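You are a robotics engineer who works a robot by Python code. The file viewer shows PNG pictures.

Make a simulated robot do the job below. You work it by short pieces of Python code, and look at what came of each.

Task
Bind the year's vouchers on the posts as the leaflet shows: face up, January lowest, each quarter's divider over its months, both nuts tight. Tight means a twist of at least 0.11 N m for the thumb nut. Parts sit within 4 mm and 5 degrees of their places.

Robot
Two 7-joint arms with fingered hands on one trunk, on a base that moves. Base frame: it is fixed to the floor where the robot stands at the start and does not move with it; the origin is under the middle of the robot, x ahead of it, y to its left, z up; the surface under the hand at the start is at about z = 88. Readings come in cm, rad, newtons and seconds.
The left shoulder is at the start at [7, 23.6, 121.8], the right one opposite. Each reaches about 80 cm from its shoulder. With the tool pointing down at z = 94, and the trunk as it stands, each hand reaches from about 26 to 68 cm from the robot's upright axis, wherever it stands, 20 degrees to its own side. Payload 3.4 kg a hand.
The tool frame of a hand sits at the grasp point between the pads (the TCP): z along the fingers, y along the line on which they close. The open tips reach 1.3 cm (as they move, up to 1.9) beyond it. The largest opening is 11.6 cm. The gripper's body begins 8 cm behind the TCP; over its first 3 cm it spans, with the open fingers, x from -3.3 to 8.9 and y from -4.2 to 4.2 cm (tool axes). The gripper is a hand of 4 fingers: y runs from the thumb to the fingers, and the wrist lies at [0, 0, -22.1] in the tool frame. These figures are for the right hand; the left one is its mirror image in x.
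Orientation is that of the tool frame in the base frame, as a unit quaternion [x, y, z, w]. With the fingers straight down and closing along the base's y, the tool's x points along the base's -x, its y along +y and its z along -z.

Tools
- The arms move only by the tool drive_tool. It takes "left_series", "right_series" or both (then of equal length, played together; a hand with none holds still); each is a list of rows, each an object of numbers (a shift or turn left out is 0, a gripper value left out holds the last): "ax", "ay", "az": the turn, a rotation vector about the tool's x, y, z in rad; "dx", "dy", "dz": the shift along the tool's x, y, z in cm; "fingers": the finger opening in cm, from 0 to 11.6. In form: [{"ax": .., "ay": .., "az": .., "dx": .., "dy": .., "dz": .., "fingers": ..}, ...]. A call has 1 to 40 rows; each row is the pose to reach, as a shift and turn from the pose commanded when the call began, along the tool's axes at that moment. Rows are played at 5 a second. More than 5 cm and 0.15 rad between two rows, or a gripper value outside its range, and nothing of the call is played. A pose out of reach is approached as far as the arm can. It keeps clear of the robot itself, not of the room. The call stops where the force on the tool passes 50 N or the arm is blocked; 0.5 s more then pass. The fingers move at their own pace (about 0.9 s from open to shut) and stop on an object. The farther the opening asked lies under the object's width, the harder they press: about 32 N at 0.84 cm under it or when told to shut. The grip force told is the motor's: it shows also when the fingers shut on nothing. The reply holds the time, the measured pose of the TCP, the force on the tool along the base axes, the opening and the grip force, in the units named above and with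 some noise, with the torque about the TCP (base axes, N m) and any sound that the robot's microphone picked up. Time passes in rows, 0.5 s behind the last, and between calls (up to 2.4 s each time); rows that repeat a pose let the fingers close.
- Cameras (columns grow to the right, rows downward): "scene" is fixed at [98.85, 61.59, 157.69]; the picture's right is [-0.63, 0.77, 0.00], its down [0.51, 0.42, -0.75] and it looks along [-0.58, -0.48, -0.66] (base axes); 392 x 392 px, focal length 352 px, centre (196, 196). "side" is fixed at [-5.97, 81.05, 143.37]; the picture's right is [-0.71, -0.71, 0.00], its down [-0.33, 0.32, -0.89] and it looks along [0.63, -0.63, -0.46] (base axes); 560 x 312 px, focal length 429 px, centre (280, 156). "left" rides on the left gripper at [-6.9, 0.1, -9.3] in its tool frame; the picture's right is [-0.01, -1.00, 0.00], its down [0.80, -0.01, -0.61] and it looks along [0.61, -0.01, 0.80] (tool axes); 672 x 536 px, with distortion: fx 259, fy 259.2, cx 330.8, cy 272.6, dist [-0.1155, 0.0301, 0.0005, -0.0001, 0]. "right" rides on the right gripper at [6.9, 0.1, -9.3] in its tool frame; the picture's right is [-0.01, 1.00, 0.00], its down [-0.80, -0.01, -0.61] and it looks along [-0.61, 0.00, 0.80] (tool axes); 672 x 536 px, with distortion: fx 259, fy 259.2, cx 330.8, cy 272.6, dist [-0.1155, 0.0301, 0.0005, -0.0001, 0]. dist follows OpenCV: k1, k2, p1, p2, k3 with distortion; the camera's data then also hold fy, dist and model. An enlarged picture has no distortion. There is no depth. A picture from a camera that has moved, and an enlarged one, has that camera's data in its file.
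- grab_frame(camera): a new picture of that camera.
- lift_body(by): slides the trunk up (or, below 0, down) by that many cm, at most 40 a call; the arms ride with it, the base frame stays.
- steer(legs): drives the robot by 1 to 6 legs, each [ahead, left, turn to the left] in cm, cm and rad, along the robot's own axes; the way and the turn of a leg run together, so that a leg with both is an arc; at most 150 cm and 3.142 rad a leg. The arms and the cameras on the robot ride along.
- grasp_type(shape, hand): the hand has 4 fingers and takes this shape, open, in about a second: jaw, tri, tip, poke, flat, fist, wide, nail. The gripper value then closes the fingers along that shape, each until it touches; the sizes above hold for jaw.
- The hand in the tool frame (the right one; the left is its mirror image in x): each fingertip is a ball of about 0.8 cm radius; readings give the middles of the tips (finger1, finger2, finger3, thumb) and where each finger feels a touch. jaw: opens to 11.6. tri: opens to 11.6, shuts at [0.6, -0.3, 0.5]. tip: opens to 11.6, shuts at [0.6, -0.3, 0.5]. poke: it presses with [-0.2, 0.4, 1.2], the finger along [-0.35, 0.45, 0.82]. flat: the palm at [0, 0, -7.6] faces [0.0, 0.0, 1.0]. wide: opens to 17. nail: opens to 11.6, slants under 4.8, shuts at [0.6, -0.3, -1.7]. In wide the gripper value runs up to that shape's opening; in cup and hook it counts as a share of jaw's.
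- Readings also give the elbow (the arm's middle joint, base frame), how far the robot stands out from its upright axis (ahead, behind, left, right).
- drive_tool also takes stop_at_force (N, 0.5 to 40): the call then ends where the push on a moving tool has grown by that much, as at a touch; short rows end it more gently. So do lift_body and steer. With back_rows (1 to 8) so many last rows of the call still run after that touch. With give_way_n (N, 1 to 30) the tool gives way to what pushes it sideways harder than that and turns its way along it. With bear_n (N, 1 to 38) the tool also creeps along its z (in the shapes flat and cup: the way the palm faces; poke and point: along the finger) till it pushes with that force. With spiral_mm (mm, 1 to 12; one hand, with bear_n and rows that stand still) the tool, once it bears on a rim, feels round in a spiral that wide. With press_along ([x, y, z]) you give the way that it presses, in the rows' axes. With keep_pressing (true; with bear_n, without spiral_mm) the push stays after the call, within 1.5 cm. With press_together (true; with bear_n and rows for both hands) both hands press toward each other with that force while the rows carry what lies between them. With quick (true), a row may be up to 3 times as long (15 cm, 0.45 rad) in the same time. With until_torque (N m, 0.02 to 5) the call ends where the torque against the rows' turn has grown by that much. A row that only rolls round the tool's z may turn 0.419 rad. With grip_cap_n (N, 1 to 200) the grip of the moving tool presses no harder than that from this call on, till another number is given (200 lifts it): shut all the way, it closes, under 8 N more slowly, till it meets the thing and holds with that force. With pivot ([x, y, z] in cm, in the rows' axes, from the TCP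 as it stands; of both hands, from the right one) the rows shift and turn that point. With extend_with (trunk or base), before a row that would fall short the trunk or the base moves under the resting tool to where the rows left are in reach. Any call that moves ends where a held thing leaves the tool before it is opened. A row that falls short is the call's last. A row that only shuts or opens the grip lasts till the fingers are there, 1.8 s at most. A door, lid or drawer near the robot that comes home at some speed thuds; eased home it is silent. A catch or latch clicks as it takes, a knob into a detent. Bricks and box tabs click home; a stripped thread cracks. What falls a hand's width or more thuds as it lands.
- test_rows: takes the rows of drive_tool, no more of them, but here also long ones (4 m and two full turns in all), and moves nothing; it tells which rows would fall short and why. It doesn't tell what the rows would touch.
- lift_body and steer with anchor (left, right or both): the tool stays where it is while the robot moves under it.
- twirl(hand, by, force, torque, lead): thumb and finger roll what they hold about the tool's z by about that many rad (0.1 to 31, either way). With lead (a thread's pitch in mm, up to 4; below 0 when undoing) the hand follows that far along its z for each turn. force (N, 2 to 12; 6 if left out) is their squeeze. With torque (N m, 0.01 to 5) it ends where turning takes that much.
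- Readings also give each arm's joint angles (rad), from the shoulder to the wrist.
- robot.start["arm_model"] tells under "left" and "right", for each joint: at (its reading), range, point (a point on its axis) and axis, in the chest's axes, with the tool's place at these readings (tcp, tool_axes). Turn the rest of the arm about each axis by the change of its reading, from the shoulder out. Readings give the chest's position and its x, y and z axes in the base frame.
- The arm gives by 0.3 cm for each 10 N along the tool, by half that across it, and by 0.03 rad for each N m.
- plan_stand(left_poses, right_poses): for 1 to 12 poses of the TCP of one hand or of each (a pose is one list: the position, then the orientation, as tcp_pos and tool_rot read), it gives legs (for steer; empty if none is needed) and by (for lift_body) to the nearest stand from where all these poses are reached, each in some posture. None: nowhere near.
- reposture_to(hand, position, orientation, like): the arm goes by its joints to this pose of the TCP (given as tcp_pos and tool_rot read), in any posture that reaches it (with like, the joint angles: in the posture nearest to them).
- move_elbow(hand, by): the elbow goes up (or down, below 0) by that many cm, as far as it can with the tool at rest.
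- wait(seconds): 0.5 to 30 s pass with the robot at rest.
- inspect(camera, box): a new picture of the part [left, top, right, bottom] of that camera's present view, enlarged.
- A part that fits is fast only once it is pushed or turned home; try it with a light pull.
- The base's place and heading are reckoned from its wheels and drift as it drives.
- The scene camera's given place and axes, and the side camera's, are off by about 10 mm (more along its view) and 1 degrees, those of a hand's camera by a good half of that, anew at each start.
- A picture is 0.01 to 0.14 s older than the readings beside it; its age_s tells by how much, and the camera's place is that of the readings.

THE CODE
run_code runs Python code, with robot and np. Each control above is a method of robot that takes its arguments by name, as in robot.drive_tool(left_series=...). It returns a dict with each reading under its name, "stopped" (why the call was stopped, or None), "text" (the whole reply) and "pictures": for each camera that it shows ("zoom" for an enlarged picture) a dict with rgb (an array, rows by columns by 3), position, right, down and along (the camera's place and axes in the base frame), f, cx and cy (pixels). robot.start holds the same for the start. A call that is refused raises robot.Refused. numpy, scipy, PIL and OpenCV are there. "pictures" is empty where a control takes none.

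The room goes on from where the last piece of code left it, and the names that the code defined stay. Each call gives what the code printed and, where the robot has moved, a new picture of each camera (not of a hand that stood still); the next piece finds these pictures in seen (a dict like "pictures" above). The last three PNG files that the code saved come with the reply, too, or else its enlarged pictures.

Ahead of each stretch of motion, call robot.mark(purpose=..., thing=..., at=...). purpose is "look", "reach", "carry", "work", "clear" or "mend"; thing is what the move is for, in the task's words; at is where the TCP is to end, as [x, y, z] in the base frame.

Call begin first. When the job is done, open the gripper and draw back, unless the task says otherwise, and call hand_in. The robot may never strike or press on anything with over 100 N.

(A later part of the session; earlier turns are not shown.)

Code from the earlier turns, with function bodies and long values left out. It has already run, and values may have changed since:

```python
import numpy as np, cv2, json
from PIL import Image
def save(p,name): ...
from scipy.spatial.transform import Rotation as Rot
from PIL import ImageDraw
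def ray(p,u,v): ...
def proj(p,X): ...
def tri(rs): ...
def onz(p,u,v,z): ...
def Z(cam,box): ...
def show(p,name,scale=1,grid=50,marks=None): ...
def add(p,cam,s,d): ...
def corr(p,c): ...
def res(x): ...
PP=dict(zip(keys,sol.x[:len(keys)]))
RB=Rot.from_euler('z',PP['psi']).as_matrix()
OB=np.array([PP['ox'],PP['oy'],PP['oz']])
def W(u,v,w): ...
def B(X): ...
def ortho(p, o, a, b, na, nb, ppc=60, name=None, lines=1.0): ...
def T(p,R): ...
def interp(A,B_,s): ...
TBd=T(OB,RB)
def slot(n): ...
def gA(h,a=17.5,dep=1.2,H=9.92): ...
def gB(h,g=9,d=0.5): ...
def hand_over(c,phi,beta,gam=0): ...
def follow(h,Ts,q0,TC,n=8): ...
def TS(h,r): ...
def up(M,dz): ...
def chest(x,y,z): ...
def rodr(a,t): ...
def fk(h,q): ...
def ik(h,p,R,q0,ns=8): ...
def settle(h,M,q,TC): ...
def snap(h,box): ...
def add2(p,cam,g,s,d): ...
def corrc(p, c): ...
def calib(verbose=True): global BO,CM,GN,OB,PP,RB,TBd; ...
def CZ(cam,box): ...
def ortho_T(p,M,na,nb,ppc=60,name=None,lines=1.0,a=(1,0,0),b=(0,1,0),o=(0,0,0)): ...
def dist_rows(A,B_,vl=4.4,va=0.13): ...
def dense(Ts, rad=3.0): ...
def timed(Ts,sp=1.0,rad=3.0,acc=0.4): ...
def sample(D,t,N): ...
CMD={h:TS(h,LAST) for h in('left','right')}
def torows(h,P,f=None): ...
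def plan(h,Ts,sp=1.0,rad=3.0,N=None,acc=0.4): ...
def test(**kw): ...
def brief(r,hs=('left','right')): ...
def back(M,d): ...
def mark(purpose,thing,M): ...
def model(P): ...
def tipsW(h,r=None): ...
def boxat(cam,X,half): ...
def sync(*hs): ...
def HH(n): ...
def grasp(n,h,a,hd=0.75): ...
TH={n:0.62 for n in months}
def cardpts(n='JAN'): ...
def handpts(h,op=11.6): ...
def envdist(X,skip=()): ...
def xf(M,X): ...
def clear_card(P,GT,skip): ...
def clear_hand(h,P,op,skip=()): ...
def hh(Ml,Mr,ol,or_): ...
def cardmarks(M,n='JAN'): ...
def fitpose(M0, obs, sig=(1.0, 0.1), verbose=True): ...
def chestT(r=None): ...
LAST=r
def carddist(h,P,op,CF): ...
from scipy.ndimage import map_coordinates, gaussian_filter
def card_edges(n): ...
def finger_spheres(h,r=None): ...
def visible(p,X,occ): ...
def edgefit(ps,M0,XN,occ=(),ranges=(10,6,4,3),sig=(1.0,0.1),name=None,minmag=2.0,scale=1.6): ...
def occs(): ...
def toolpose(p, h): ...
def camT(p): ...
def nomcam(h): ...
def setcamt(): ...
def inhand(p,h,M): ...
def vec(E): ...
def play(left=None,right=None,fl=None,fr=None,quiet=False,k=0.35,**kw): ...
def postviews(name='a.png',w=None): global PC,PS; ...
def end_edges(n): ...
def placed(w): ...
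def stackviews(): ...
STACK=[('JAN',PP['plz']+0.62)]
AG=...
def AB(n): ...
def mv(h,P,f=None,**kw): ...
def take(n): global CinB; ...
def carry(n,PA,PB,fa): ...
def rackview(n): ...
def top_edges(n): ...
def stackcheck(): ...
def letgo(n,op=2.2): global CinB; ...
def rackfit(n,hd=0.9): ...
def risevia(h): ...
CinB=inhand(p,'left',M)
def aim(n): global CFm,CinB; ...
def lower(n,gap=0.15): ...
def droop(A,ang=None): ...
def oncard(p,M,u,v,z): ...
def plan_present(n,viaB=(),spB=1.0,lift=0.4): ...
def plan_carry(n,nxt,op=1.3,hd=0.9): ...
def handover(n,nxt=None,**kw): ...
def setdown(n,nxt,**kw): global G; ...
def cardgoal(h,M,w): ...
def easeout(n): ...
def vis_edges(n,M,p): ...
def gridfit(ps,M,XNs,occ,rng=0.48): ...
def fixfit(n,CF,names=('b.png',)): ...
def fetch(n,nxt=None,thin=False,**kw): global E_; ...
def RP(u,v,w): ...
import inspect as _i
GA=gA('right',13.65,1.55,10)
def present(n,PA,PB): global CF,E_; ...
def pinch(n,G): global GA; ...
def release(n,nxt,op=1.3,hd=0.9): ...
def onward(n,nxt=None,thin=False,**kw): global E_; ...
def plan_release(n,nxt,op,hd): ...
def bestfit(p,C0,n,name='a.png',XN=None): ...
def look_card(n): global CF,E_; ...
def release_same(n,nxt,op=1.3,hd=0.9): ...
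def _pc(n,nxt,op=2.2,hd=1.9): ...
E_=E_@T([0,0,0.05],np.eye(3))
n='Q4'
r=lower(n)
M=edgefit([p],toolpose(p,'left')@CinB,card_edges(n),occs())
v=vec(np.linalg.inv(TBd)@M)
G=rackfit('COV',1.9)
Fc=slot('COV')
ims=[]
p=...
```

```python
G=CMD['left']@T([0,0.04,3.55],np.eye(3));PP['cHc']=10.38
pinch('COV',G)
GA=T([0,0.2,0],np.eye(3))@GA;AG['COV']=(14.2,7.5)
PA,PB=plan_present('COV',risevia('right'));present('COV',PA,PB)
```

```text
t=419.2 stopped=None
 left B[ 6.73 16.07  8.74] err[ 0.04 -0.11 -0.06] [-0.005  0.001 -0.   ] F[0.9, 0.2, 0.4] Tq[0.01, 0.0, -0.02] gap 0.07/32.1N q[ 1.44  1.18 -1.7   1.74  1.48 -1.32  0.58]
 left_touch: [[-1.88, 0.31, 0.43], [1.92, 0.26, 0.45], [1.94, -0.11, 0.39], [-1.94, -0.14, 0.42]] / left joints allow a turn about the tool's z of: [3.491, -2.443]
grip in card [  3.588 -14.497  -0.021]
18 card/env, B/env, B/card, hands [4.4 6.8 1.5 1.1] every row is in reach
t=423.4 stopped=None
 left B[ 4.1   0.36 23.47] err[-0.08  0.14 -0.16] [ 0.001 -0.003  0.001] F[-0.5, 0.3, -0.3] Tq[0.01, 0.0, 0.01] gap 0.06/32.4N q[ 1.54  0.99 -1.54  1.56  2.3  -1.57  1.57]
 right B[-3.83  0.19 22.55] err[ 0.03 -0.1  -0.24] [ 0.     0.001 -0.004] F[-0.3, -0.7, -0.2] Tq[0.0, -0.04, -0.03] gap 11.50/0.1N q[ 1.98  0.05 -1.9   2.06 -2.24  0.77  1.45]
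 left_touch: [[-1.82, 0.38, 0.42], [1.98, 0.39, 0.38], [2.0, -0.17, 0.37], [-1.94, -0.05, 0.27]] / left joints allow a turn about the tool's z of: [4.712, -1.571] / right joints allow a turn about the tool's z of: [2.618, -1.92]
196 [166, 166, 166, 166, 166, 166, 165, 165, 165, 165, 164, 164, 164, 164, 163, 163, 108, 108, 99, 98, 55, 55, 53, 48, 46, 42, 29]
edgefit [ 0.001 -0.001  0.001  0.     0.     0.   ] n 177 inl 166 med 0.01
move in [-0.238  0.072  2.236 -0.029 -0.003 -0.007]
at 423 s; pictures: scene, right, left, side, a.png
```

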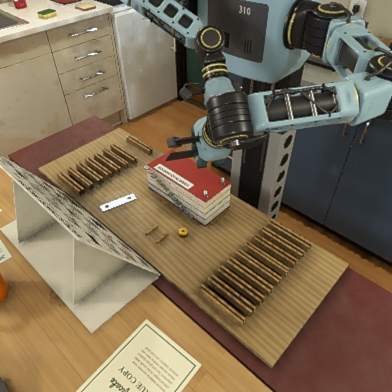

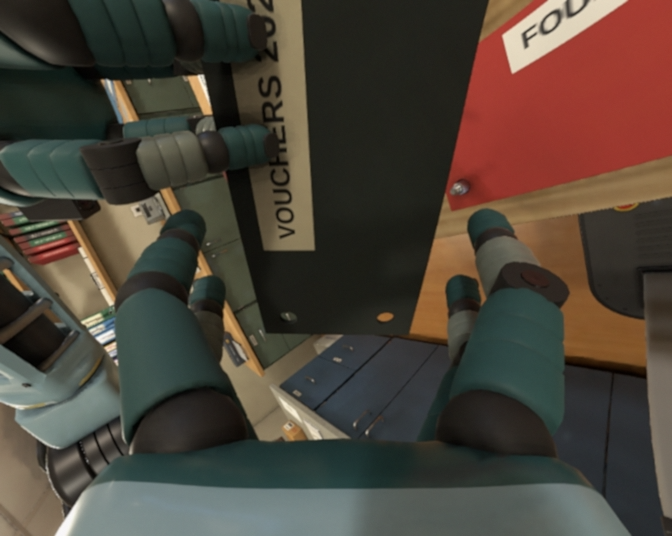

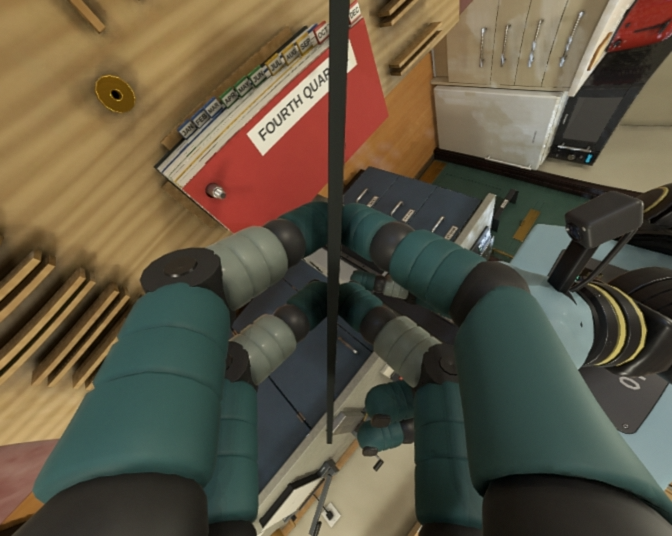

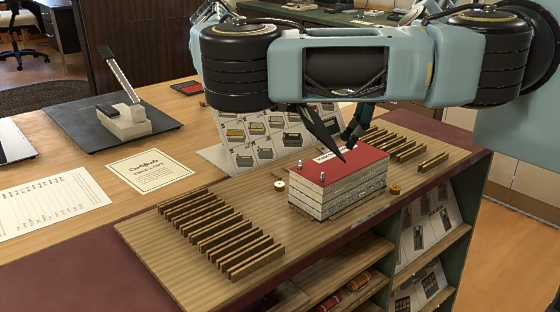

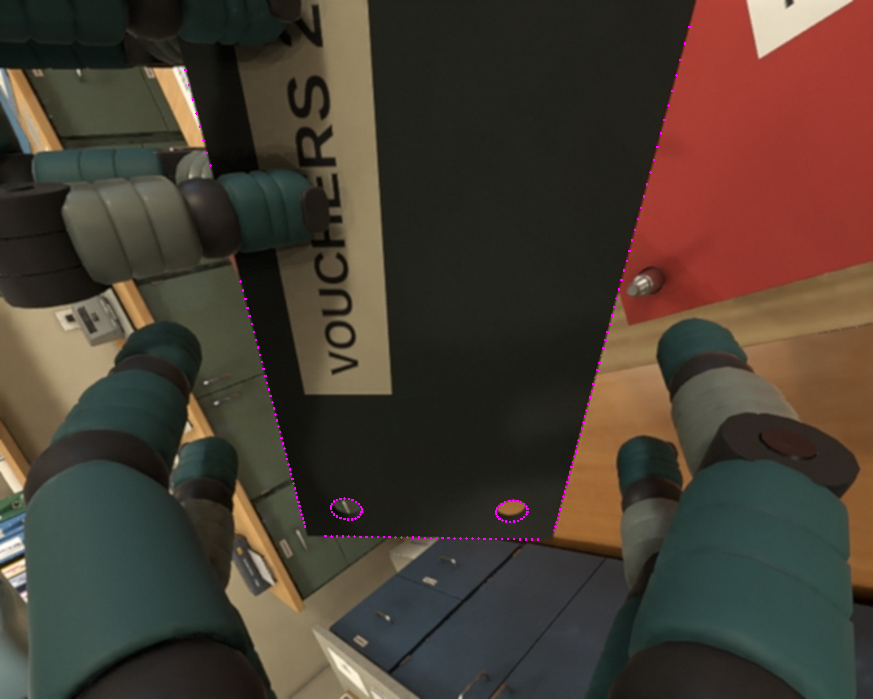

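```python
E_=E_@T([0,0,0.03],np.eye(3));handover('COV')
```

```text
t=425.5 stopped=None
 right B[-3.26  1.73 21.03] err[-0.07  0.02 -0.04] [0.001 0.001 0.001] F[0.6, 0.6, 0.4] Tq[-0.01, -0.03, 0.06] gap 10.01/13.8N q[ 1.95 -0.01 -1.92  1.97 -2.2   0.75  1.4 ]
 left_touch: [[-1.91, 0.3, 0.39], [1.79, 0.3, 0.37], [1.9, -0.11, 0.34], [-1.86, -0.06, 0.4]] / right_touch: [[1.95, 5.19, 0.25], [-1.88, 5.16, 0.31], [-1.89, -5.22, 0.12], [1.75, -5.29, 0.33]] / right joints allow a turn about the tool's z of: [2.618, -1.571]
[[1.95, 5.19, 0.25], [-1.88, 5.16, 0.31], [-1.89, -5.22, 0.12], [1.75, -5.29, 0.33]]
edgefit [-0.068 -0.123  0.032 -0.001 -0.007  0.002] n 149 inl 143 med 0.2
in hand [ 0.123  0.054  0.059  0.007  0.001 -0.002]
None 2.26 [[1.94, 5.31, 0.23], [-1.89, 5.26, 0.32], [-1.89, -5.1, 0.2], [1.84, -5.17, 0.35]] [-0.1, 0.5, -1.0]
edgefit [-0.014 -0.007  0.015  0.003 -0.001 -0.002] n 147 inl 141 med 0.21
in hand after letting go [ 0.13   0.08   0.065  0.007 -0.002 -0.   ]
17 card/env 1.7 card low 12.0 B/env 3.4 A/env 10.6 A/card [ 0.7  1.1  2.9  3.9  4.6  5.4  6.   6.3  6.5  6.7  6.9  7.3  8.4  9.5 10.8 12.8 13.7] hands 1.3
t=430.6 stopped=None
 left B[ 6.5   3.72 27.91] err[ 0.16 -0.04 -0.03] [-0.     0.002  0.001] F[0.0, -0.2, -0.1] Tq[-0.04, 0.0, -0.02] gap 2.24/0.0N q[ 1.61  0.96 -1.52  1.39  2.33 -1.73  1.53]
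 right B[ 0.08 -5.81 12.08] err[ 0.    0.06 -0.01] [-0.003  0.002  0.006] F[0.5, 0.5, -1.6] Tq[0.04, -0.04, 0.02] gap 9.99/14.0N q[ 1.72 -0.18 -1.93  1.34 -1.32  1.24  1.44]
 right_touch: [[1.9, 5.22, 0.31], [-1.85, 5.28, 0.36], [-1.92, -5.08, 0.21], [1.8, -5.2, 0.26]] / left joints allow a turn about the tool's z of: [4.712, -1.571] / right joints allow a turn about the tool's z of: [1.571, -4.363]
edgefit [ 0.024  0.006  0.007  0.002 -0.001 -0.001] n 176 inl 159 med 0.23
in hand [ 0.124  0.065  0.075  0.008 -0.004  0.001]
by hand camera [-0.083  1.487 11.94   0.001  0.002  0.005] by command [ 0.007  1.525 12.02   0.001  0.     0.001]
gridfit [ 0.12  -0.045  0.03 ] score 1.24 single best [np.float64(0.672), np.float64(0.585)] median 0.534
holes in board frame [[-3.213, -0.049, 12.012], [3.386, -0.029, 12.005]] rot [0.001 0.001 0.003]
at 431 s; pictures: scene, right, left, side, a.png, b.png
```

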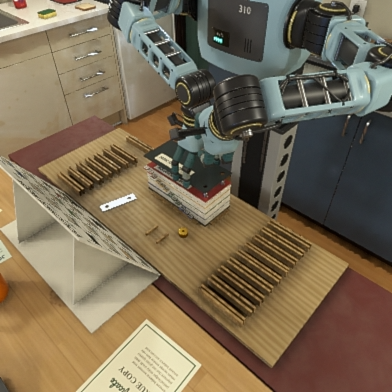

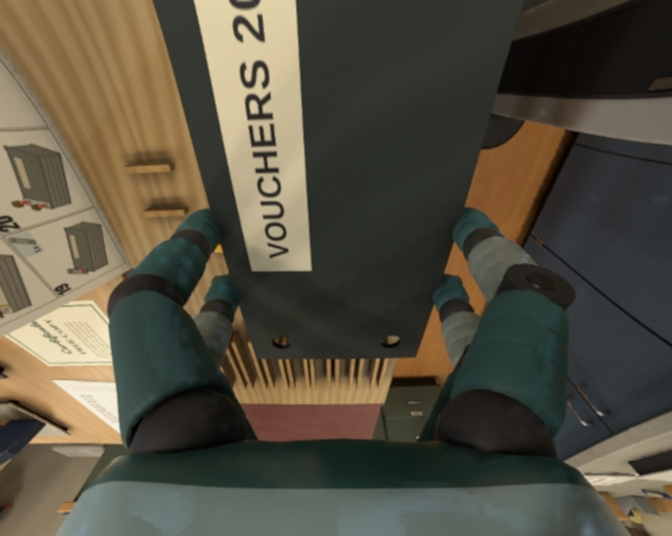

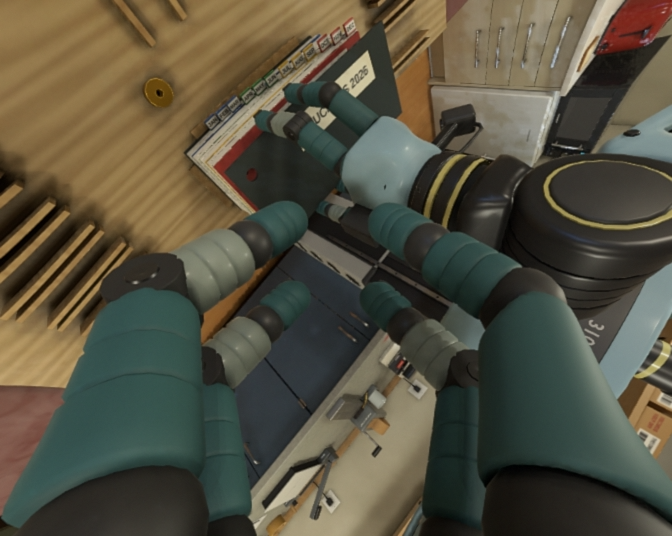

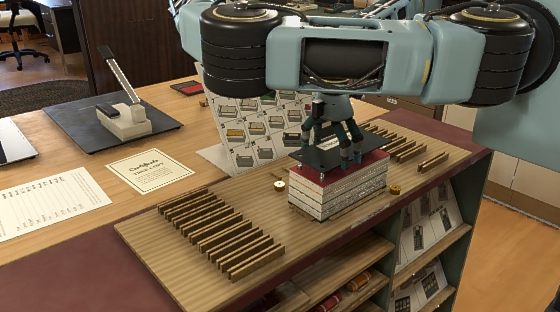

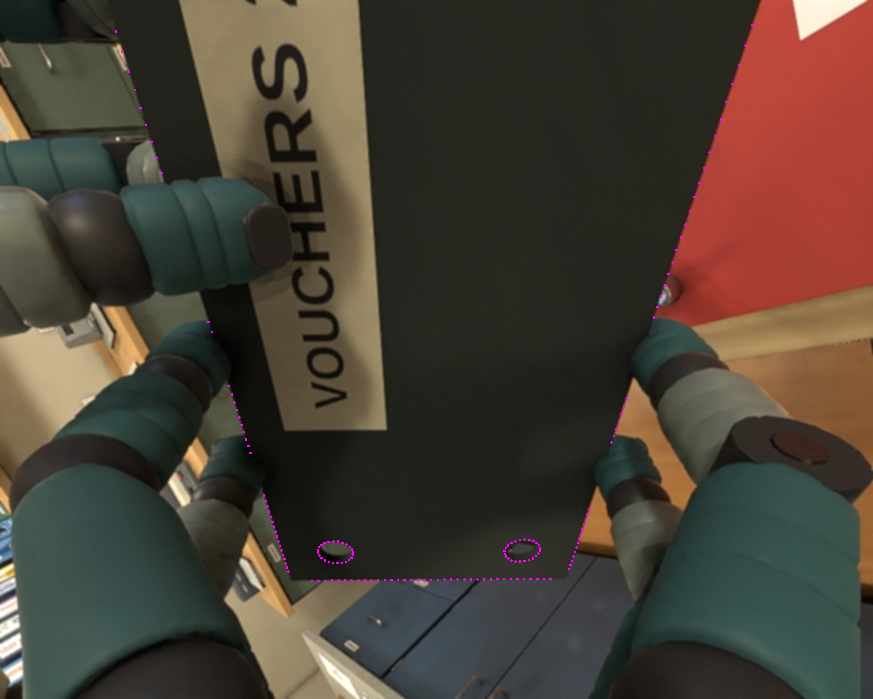

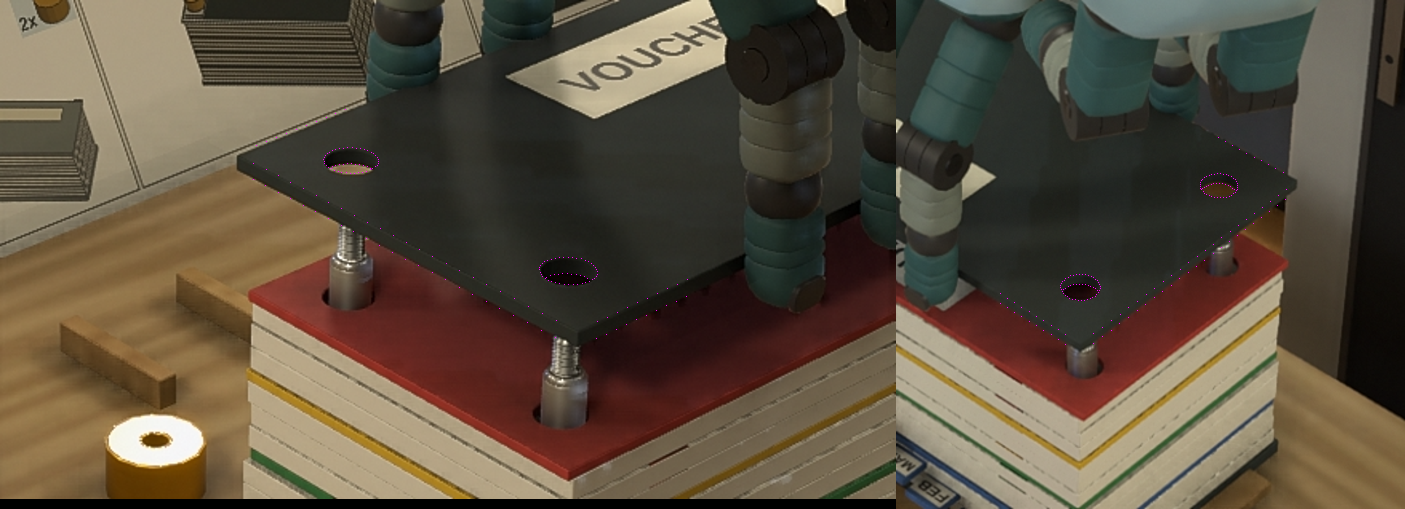

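```python
n='COV';r=lower(n);assert not r['stopped']
p=CZ('right',[110,60,570,400]);M=edgefit([p],toolpose(p,'right')@CinB,card_edges(n),occs());v=vec(np.linalg.inv(TBd)@M);assert np.abs(v[3:]).max()<0.04
release(n,None);stackcheck()
```

```text
lower to 9.45 gap 0.38 rows 6
t=432.4 stopped=None
 right B[ 0.11 -5.97  9.44] err[ 0.15 -0.1  -0.09] [-0.004 -0.    -0.001] F[-0.8, 1.0, -0.3] Tq[0.11, -0.01, 0.05] gap 10.00/14.1N q[ 1.68 -0.2  -1.97  1.31 -1.35  1.2   1.45]
 right_touch: [[1.89, 5.18, 0.27], [-1.92, 5.3, 0.3], [-1.83, -5.08, 0.21], [1.79, -5.23, 0.32]] / right joints allow a turn about the tool's z of: [1.571, -4.363]
edgefit [-0.03   0.044  0.049  0.006 -0.003  0.002] n 164 inl 136 med 0.21
in hand [ 0.08   0.081  0.073  0.011 -0.01  -0.001] on board [-0.013  1.529  9.308  0.001 -0.005 -0.001]
edgefit [-0.032  0.04   0.051  0.007 -0.004  0.002] n 162 inl 135 med 0.24
edgefit [ 0.217 -0.289 -0.173 -0.    -0.004 -0.001] n 175 inl 168 med 0.08
COV centre off [ 0.2  -0.29  9.1 ] expected top 9.27 rot [-0.    -0.004 -0.001]
at 434 s; pictures: scene, right, side, c.png, a.png, b.png
```

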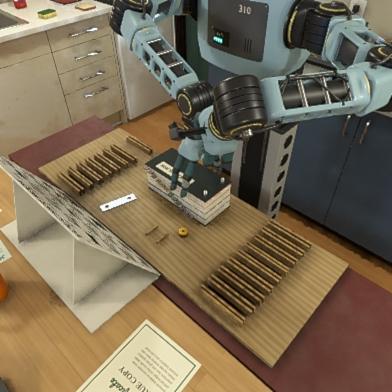

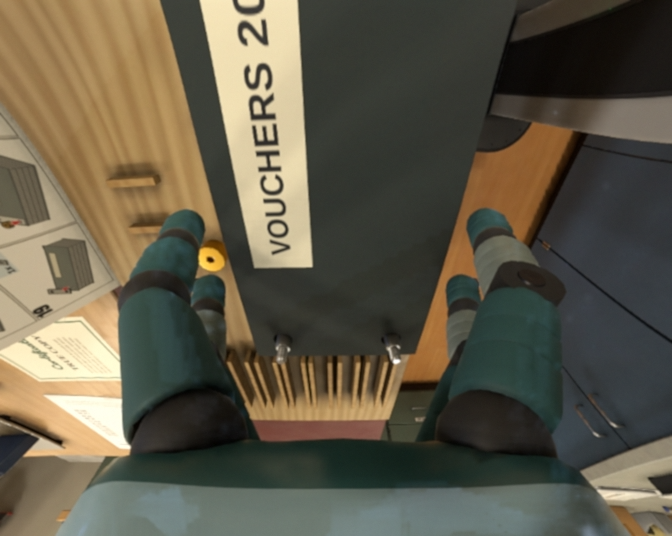

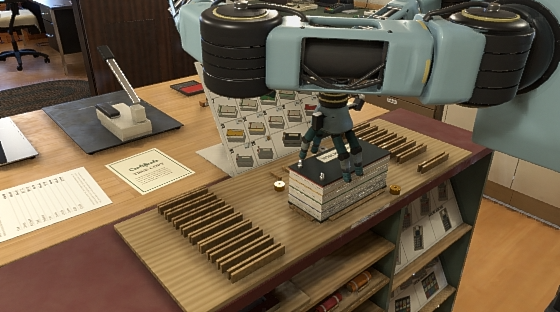

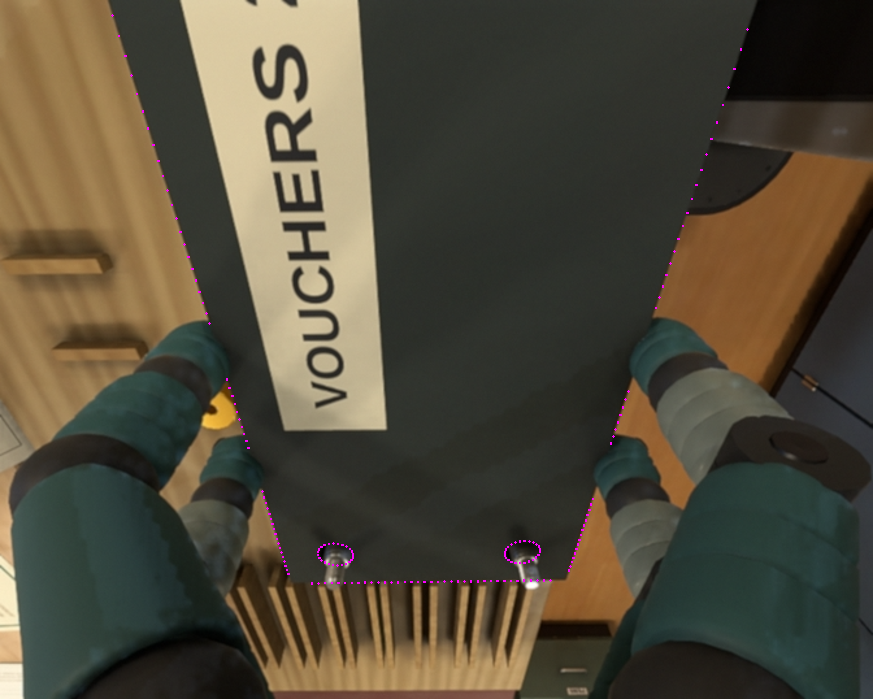

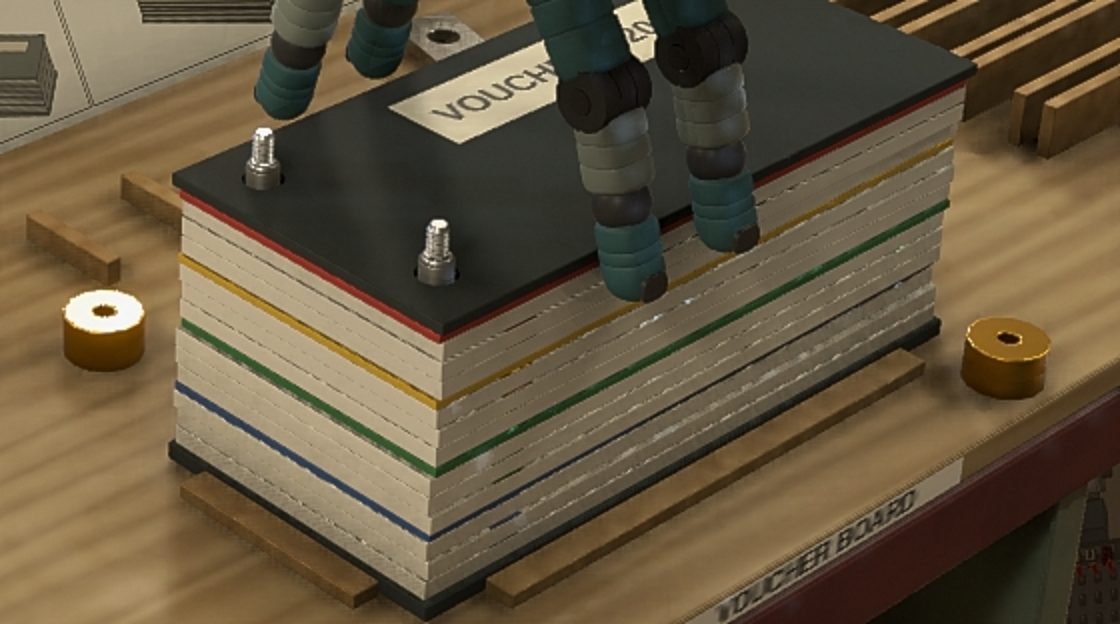

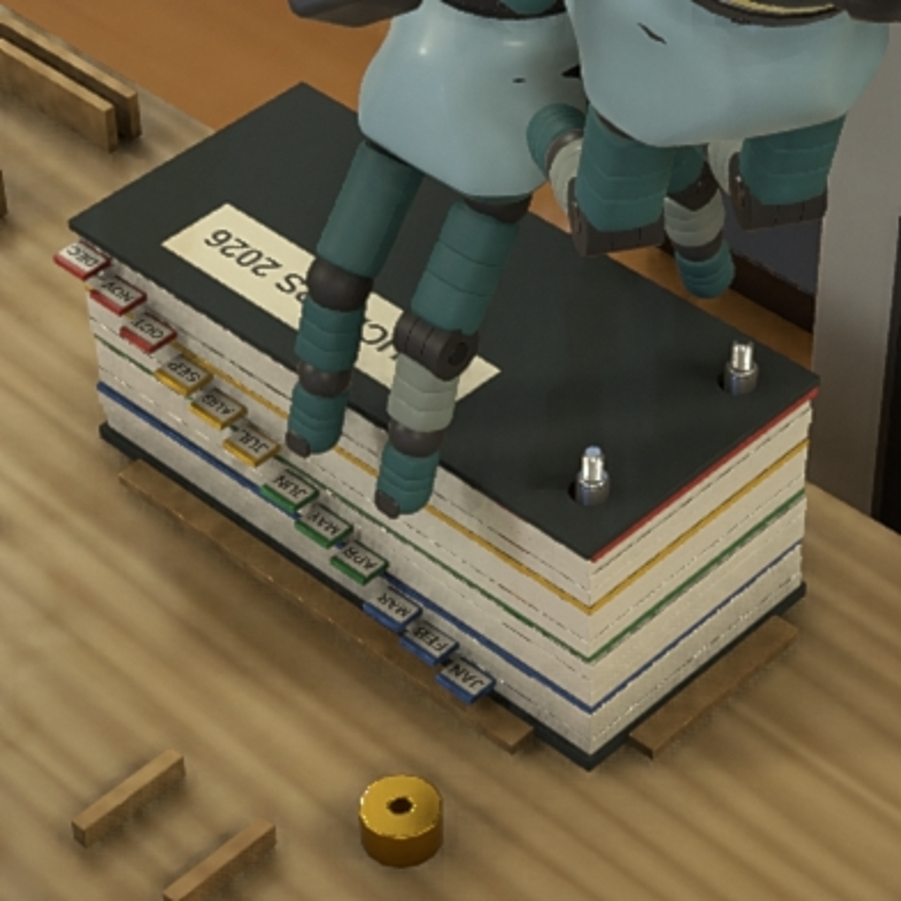

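```python
p=Z('side',[225,118,345,182]);show(p,'a.png',1,0)
pb=CZ('scene',boxat('scene',W(15,-22.1,0.4),26));show(pb,'b.png',1,50)
pl=CZ('left',[100,40,400,280]);show(pl,'c.png',1.3,50)
```

```text
at 434 s; pictures: a.png, b.png, c.png
```

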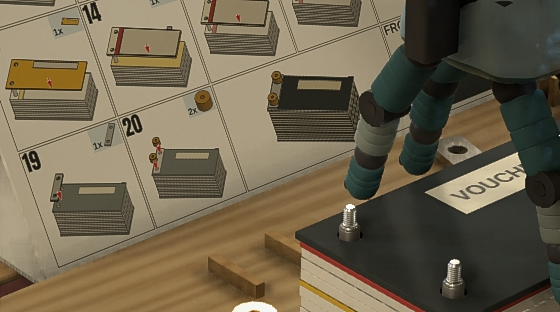

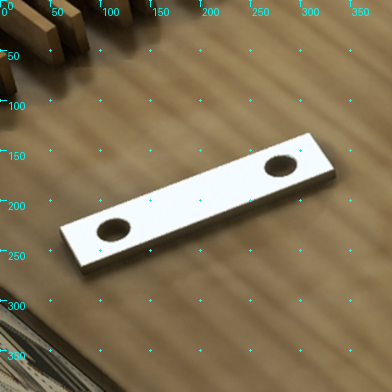

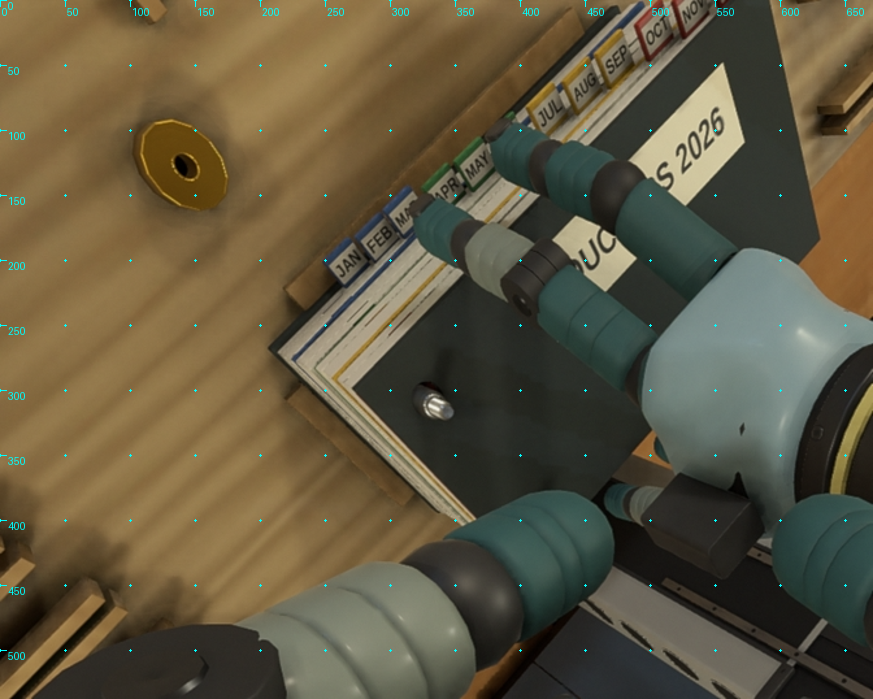

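```python
pb=CZ('scene',boxat('scene',W(15,-22.1,0.4),32))
hN=np.array([PP['bNu'],PP['bNv']]);hF=np.array([PP['bFu'],PP['bFv']]);c=(hN+hF)/2;th=np.arctan2(*(hF-hN)[::-1]);print(c,th,np.linalg.norm(hF-hN))
MB=TBd@T([c[0],c[1],0.45],Rot.from_rotvec([0,0,th]).as_matrix())
I1=ortho_T(pb,MB,(-6,6),(-2.5,2.5),ppc=80,b=(0,1,0))
ps=CZ('side',boxat('side',W(17,-22.6,0.4),(47,26)));I2=ortho_T(ps,MB,(-6,6),(-2.5,2.5),ppc=80)
Image.fromarray(np.vstack([np.array(I1),np.array(I2)])).save('a.png')
ims=[]
for nm,cam in(('nN','side'),('nF','side'),('nF','scene')):
    X=W(PP[nm+'u'],PP[nm+'v'],1.36);p=CZ(cam,boxat(cam,X,(47,26) if cam=='side' else 32))
    ims.append(np.array(ortho_T(p,TBd@T([PP[nm+'u'],PP[nm+'v'],1.36],np.eye(3)),(-2.5,2.5),(-2.5,2.5),ppc=80,lines=0.5)))
Image.fromarray(np.hstack(ims)).save('b.png')
print([ (j['range']) for j in robot.start['arm_model']['left']['joints']] if 'joints' in robot.start['arm_model']['left'] else robot.start['arm_model']['left'])
```

```text
[ 15.052 -22.146] -0.28306063100263107 6.585154102406149
{'at': [0.01344, 2.02476, 0.3351, 1.73014, 2.08829, -1.80642, 1.86837], 'range': [[-1.15192, 2.96706], [-0.40143, 2.56563], [-2.56563, 2.56563], [0.03491, 2.51327], [-2.86234, 2.86234], [-2.00713, 2.00713], [-3.00197, 3.00197]], 'point': [[6.7, 16.74, 0.05], [6.7, 23.43, 0.06], [6.64, 30.8, 3.67], [9.2, 47.58, 12.98], [18.63, 47.28, 16.66], [37.79, 41.39, 21.55], [37.82, 41.41, 16.05]], 'axis': [[0.0, -1.0, -0.0015], [0.9999, 0.0, 0.016], [0.007, -0.8981, -0.4397], [0.3424, 0.4153, -0.8428], [-0.9287, 0.2853, -0.2367], [-0.2929, -0.9561, -0.0032], [-0.0041, -0.0021, 1.0]], 'slides': [False, False, False, False, False, False, False], 'tcp': [37.88, 41.44, -0.6], 'tool_axes': [[-1.0, -0.0003, -0.0041], [-0.0003, 1.0, 0.0021], [0.0041, 0.0021, -1.0]]}
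at 434 s; pictures: a.png, b.png
```

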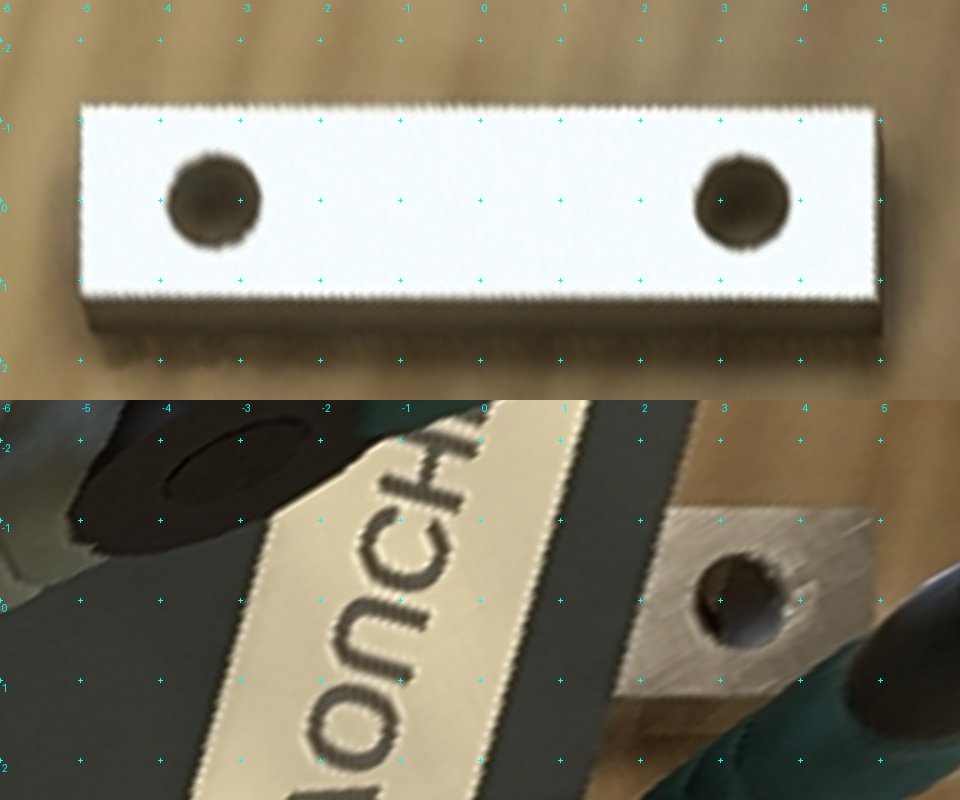

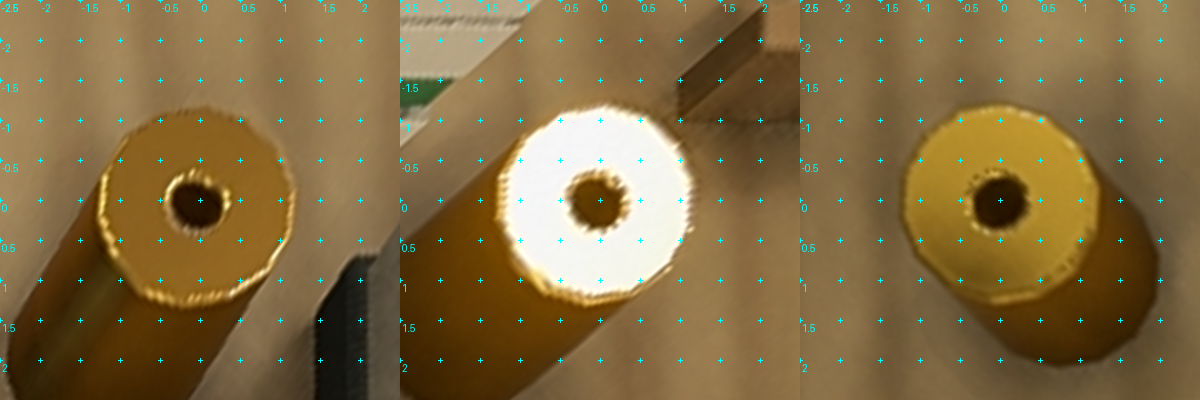

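```python
def VP(u,v,w,yaw):
    # vertical tool pose; yaw = direction of the tool's x in the board frame
    x=np.array([np.cos(yaw),np.sin(yaw),0]);z=np.array([0,0,-1.]);return TBd@T([u,v,w],np.c_[x,np.cross(z,x),z])
TC=chestT()
for h in('left','right'):
    q0=LAST[h+'_joint angles']
    print(h,'yaw now',np.arctan2(*(RB.T@CMD[h][:3,0])[1::-1]).round(2))
    for nm,(u,v,w),yaws in(('bar',(15,-22.1,-1),(th,th+np.pi)),('posts',(0,0,8.5),(0,np.pi)),('pN',(-3.3,0,10.5),(0,np.pi/2,np.pi,-np.pi/2)),('pF',(3.3,0,10.5),(0,np.pi/2,np.pi,-np.pi/2)),('nN',(-7.9,-20.1,0),(0,np.pi)),('nF',(10.8,-.7,0),(0,np.pi))):
        for y in yaws:
            q,e=settle(h,VP(u,v,w,y),q0,TC);print('  ',nm,round(y,2),q.round(2),round(e,4))
for h,P in(('right',[up(CMD['right'],5),VP(0,0,14,np.pi),VP(0,0,8.5,np.pi)]),('right',[up(CMD['right'],5),VP(0,0,14,0),VP(0,0,8.5,0)])):
    print(test(**{h:P}))
```

```text
left yaw now 2.57
   bar -0.28 [ 1.14 -0.4  -1.41  0.1   1.13 -1.26 -1.28] 0.3383
   bar 2.86 [ 1.13 -0.4  -1.33  0.11  1.04 -1.27  1.86] 0.337
   posts 0 [ 1.22  0.73 -1.5   1.93  1.27 -1.5  -0.51] 0.0
   posts 3.14 [ 1.01  0.71 -1.28  1.93  1.16 -1.63  2.58] 0.0
   pN 0 [ 1.26  0.81 -1.52  2.09  1.31 -1.52 -0.42] 0.0
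   pN 1.57 [ 1.25  0.81 -1.51  2.09  1.3  -1.53  1.15] 0.0
   pN 3.14 [ 1.07  0.79 -1.32  2.09  1.22 -1.64  2.68] 0.0
   pN -1.57 [ 0.1  -0.4  -0.13  2.1  -0.6  -2.01  2.83] 0.1823
   pF 0 [ 1.29  0.67 -1.5   1.8   1.34 -1.52 -0.58] 0.0
   pF 1.57 [ 1.28  0.67 -1.49  1.8   1.34 -1.52  0.99] 0.0
   pF 3.14 [ 1.16  0.66 -1.35  1.8   1.26 -1.61  2.54] 0.0
   pF -1.57 [ 0.33 -0.4  -0.04  1.81 -0.5  -2.01  2.92] 0.1296
   nN 0 [ 1.01  0.12 -1.67  1.69  1.   -1.49 -0.08] 0.0
   nN 3.14 [ 0.08 -0.21 -0.84  1.69 -0.08 -1.91  2.27] 0.0
   nF 0 [ 1.03  0.37 -1.34  1.22  1.1  -1.42 -0.87] 0.0
   nF 3.14 [ 0.88  0.31 -1.08  1.22  0.89 -1.54  2.19] 0.0
right yaw now -1.57
   bar -0.28 [ 1.24  0.34 -1.69  1.12 -1.76  1.23 -0.33] 0.0
   bar 2.86 [ 1.16  0.35 -1.56  1.12 -1.87  1.29  2.8 ] 0.0
   posts 0 [ 1.44 -0.18 -1.77  1.18 -1.61  1.36 -0.06] 0.0
   posts 3.14 [ 1.34 -0.17 -1.65  1.18 -1.76  1.45  3.  ] 0.0701
   pN 0 [ 1.52 -0.17 -1.78  1.33 -1.57  1.36  0.06] 0.0
   pN 1.57 [ 1.52 -0.17 -1.78  1.33 -1.57  1.36 -1.51] 0.0
   pN 3.14 [ 1.98 -0.39 -2.26  1.33 -0.86  0.94  3.  ] 0.0361
   pN -1.57 [ 1.52 -0.17 -1.78  1.33 -1.57  1.36  1.64] 0.0
   pF 0 [ 1.48 -0.2  -1.75  1.05 -1.57  1.39 -0.17] 0.0
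   pF 1.57 [ 1.48 -0.2  -1.75  1.05 -1.57  1.39 -1.75] 0.0
   pF 3.14 [ 1.48 -0.2  -1.75  1.05 -1.57  1.39  2.97] 0.0
   pF -1.57 [ 1.48 -0.2  -1.75  1.05 -1.57  1.39  1.4 ] 0.0
   nN 0 [ 1.2   0.54 -1.86  2.04 -2.08  1.32  0.18] 0.0
   nN 3.14 [ 0.56  0.52 -1.23  2.04 -2.44  1.71  3.  ] 0.0007
   nF 0 [ 1.17 -0.4  -1.64  0.18 -1.77  1.27 -0.7 ] 0.2197
   nF 3.14 [ 1.17 -0.4  -1.62  0.13 -1.78  1.27  2.42] 0.2455
every row is in reach
right fingertips at the last pose, as now bent (base frame): [[43.7, 29.1, 97.6], [47.5, 28.8, 97.6], [46.6, 15.7, 97.6], [42.9, 15.9, 97.6]]
every row is in reach
right fingertips at the last pose, as now bent (base frame): [[46.6, 15.7, 97.6], [42.8, 15.9, 97.6], [43.7, 29.1, 97.6], [47.4, 28.9, 97.6]]
at 434 s; pictures: scene, side
```

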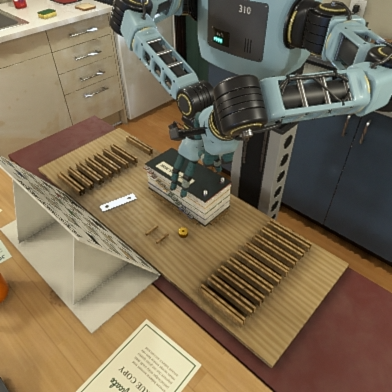

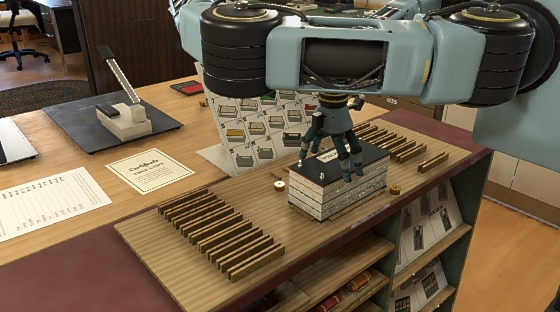

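```python
a=corrc(robot.grab_frame(camera='side')['pictures']['side'],CM['side']);b=corrc(robot.grab_frame(camera='scene')['pictures']['scene'],CM['scene'])
def tri2(obs):
    A=np.zeros((3,3));y=np.zeros(3)
    for p,(u,v) in obs:
        d=ray(p,u,v);d=np.array(d[-1] if isinstance(d,tuple) else d).ravel();d=d/np.linalg.norm(d);P=np.eye(3)-np.outer(d,d);A+=P;y+=P@p['position']
    return np.linalg.solve(A,y)
X=tri2([(a,(194.5,61.5)),(b,(73,241))]);print(B(X),proj(a,X),proj(b,X))
X=tri2([(a,(237,178)),(b,(160,276))]);print(B(X),proj(a,X),proj(b,X))
ps=CZ('side',boxat('side',W(-3.3,0,10),(47,26)));
I=ortho_T(ps,TBd@T([-3.3,0,0],np.eye(3)),(-1.2,1.2),(-11.4,-8.8),ppc=300,lines=0.2,a=(0.707,0.707*-1,0) if 0 else tuple(RB.T@np.array([-0.707,-0.707,0])),b=(0,0,-1),name='a.png')
```

```text
[38.699  3.051 25.274] [[194.434  61.548]] [[ 72.964 240.884]]
[22.819  3.246 -1.139] [[236.221 178.686]] [[159.507 275.02 ]]
at 434 s; pictures: a.png
```

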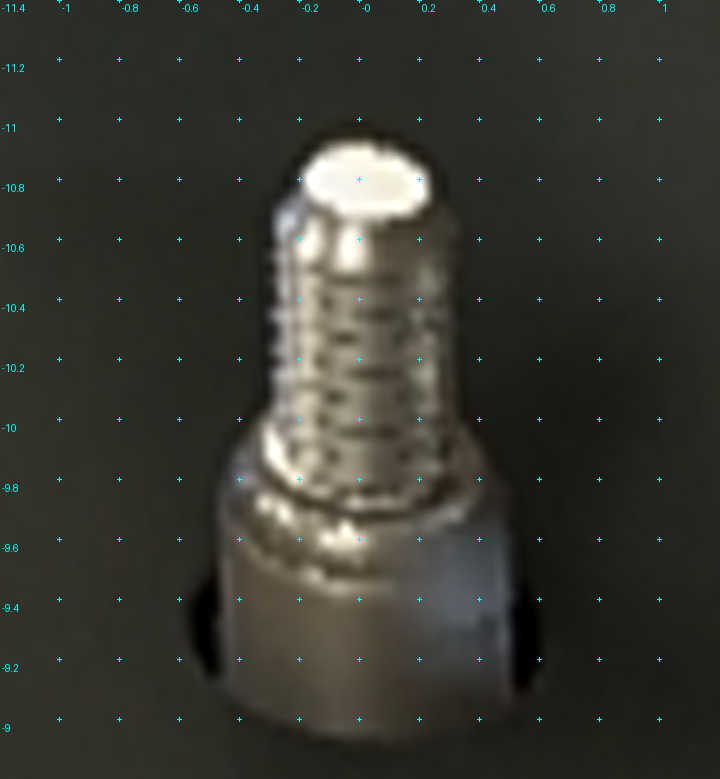

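```python
def envdist(X,skip=()):
    Xb=(X-OB)@RB
    box=lambda lo,hi:np.linalg.norm(np.maximum(np.maximum(np.array(lo)-Xb,Xb-np.array(hi)),0),axis=1)
    d=np.full(len(Xb),99.)
    if 'stack' not in skip: d=np.minimum(box([-5.3,-20.8,0],[5.3,1.8,9.3]),box([5,-20.5,0],[6.1,-2,8.6]))
    if 'posts' not in skip:
        for u in(-3.3,3.3): d=np.minimum(d,np.hypot(np.hypot(Xb[:,0]-u,Xb[:,1]),np.maximum(Xb[:,2]-10.9,0))-.5)
    dl=(22.8+0.6*(Xb[:,2]+1.1)-Xb[:,0])/np.hypot(1,0.6);d=np.minimum(d,np.hypot(np.maximum(dl,0),np.maximum(Xb[:,1]-3.3,0)))
    return d
PIN={'right':np.array([0.6,-0.3,0]),'left':np.array([-0.6,-0.3,0])}
def VPp(h,u,v,w,yaw,off=None):
    return VP(u,v,w,yaw)@T(-(PIN[h] if off is None else np.array(off)),np.eye(3))
cb=c.copy();thb=th
HB=VPp('right',cb[0],cb[1],7,thb);HN=VPp('left',PP['nFu'],PP['nFv'],9,np.pi)
a=CMD['right'].copy();a[2,3]=OB[2]+14.5
PR=plan('right',[a,up(HB,7.5),HB],[0.9,1,0.8],rad=[0,2.5,3,0])
PL=[CMD['left']]*7+plan('left',[up(HN,8),HN],[1,0.8],rad=3)
N=max(len(PR),len(PL));PR+=[PR[-1]]*(N-len(PR));PL+=[PL[-1]]*(N-len(PL))
print(N,clear_hand('right',PR,11.6).round(1),clear_hand('left',PL,2.2).round(1),clear_hand('left',[HN],11.6),np.array([hh(l,r_,2.2,11.6) for l,r_ in zip(PL,PR)]).round(1))
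print(test(left=PL,right=PR))
```

```text
19 [0.6 2.7 3.9 3.9 3.9 3.9 3.9 3.9 3.9 4.5 6.2 8.1 7.6 7.3 7.1 7.1 7.1 7.1 7.1] [15.2 15.2 15.2 15.2 15.2 15.2 15.2 14.9 14.1 12.9 11.7 10.5  9.3  8.2  7.   5.3  3.1  1.5  1.3] [1.335] [ 3.9  4.4  5.1  5.8  6.8  8.1  9.6 11.  12.3 13.4 14.1 14.6 14.9 13.7 13.2 12.  10.6  9.8  9.6]
every row is in reach
left fingertips at the last pose, as now bent (base frame): [[57.3, 23.0, 98.1], [53.5, 23.2, 98.1], [53.2, 19.4, 98.1], [57.0, 19.2, 98.0]]
right fingertips at the last pose, as now bent (base frame): [[57.6, -7.6, 96.0], [54.1, -6.3, 96.0], [58.6, 6.1, 96.1], [62.0, 4.8, 96.1]]
at 434 s; pictures: scene, side
```

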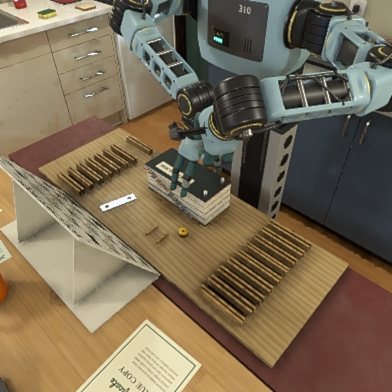

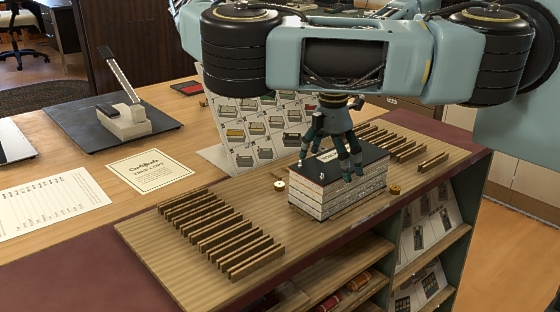

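```python
mark('reach','steel bar',VPp('right',cb[0],cb[1],-1,thb))
r=play(left=PL,right=PR);assert not r['stopped']
LAST=robot.grasp_type(shape='nail',hand='right');LAST=robot.grasp_type(shape='tip',hand='left');print(LAST['text'])
a=CZ('side',[215,60,425,225]);show(a,'a.png',2,0)
b=CZ('scene',[70,110,230,270]);show(b,'b.png',2.4,0)
```

```text
t=437.9 stopped=None
 left B[10.09 -0.5   9.17] err[-0.09 -0.06  0.17] [ 0.002  0.    -0.001] F[0.3, -0.1, 0.4] Tq[0.0, 0.02, 0.01] gap 2.24/0.0N q[ 1.58  0.7  -1.87  1.64  1.56 -1.28  2.51]
 right B[ 14.38 -22.22   6.89] err[-0.02  0.04 -0.11] [ 0.004 -0.002  0.005] F[0.0, -0.4, 0.0] Tq[0.0, -0.02, 0.02] gap 11.59/0.1N q[ 1.55  0.17 -1.94  1.13 -1.43  1.22 -0.35]
 left joints allow a turn about the tool's z of: [5.411, -0.524] / right joints allow a turn about the tool's z of: [3.316, -2.618]
t: 439.7
left_tcp_pos: [55.28, 21.17, 98.69]
left_tool_rot: [0.033, 0.999, 0.001, 0.001]
left_ft_force: [0.2, 0.0, -0.1]
left_wrist_torque: [0.0, -0.03, 0.0]
left_finger_gap: 11.53
left_finger_force: 0.1
left_shape: tip
left_fingertips: [[-1.97, 6.37, 0.45], [1.88, 6.45, 0.52], [1.92, -6.43, 0.54], [-1.98, -6.5, 0.54]]
left_joint angles: [1.581, 0.705, -1.868, 1.635, 1.557, -1.279, 2.505]
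left_elbow: [36.16, 43.73, 129.6]
right_tcp_pos: [58.08, -0.77, 96.37]
right_tool_rot: [0.985, -0.171, 0.001, -0.002]
right_ft_force: [0.0, -0.2, 0.0]
right_wrist_torque: [-0.02, 0.0, -0.03]
right_finger_gap: 11.59
right_finger_force: 0.0
right_shape: nail
right_fingertips: [[1.87, 6.54, 0.49], [-2.02, 6.62, 0.46], [-1.9, -6.59, 0.54], [1.76, -6.55, 0.46]]
right_joint angles: [1.546, 0.171, -1.936, 1.129, -1.429, 1.222, -0.354]
right_elbow: [36.99, -20.95, 128.46]
trunk travel left (down, up): [-80.8, 13.2]
robot x, y, heading: [4.64, 6.86, -0.069]
stands out: [63.5, 26.3, 46.6, 33.1]
chest position: [4.8, 6.96, 130.26]
chest axes: [[0.9977, -0.0678, -0.0034], [0.0678, 0.9977, -0.0006], [0.0035, 0.0004, 1.0]]
at 440 s; pictures: scene, right, left, side, a.png, b.png
```

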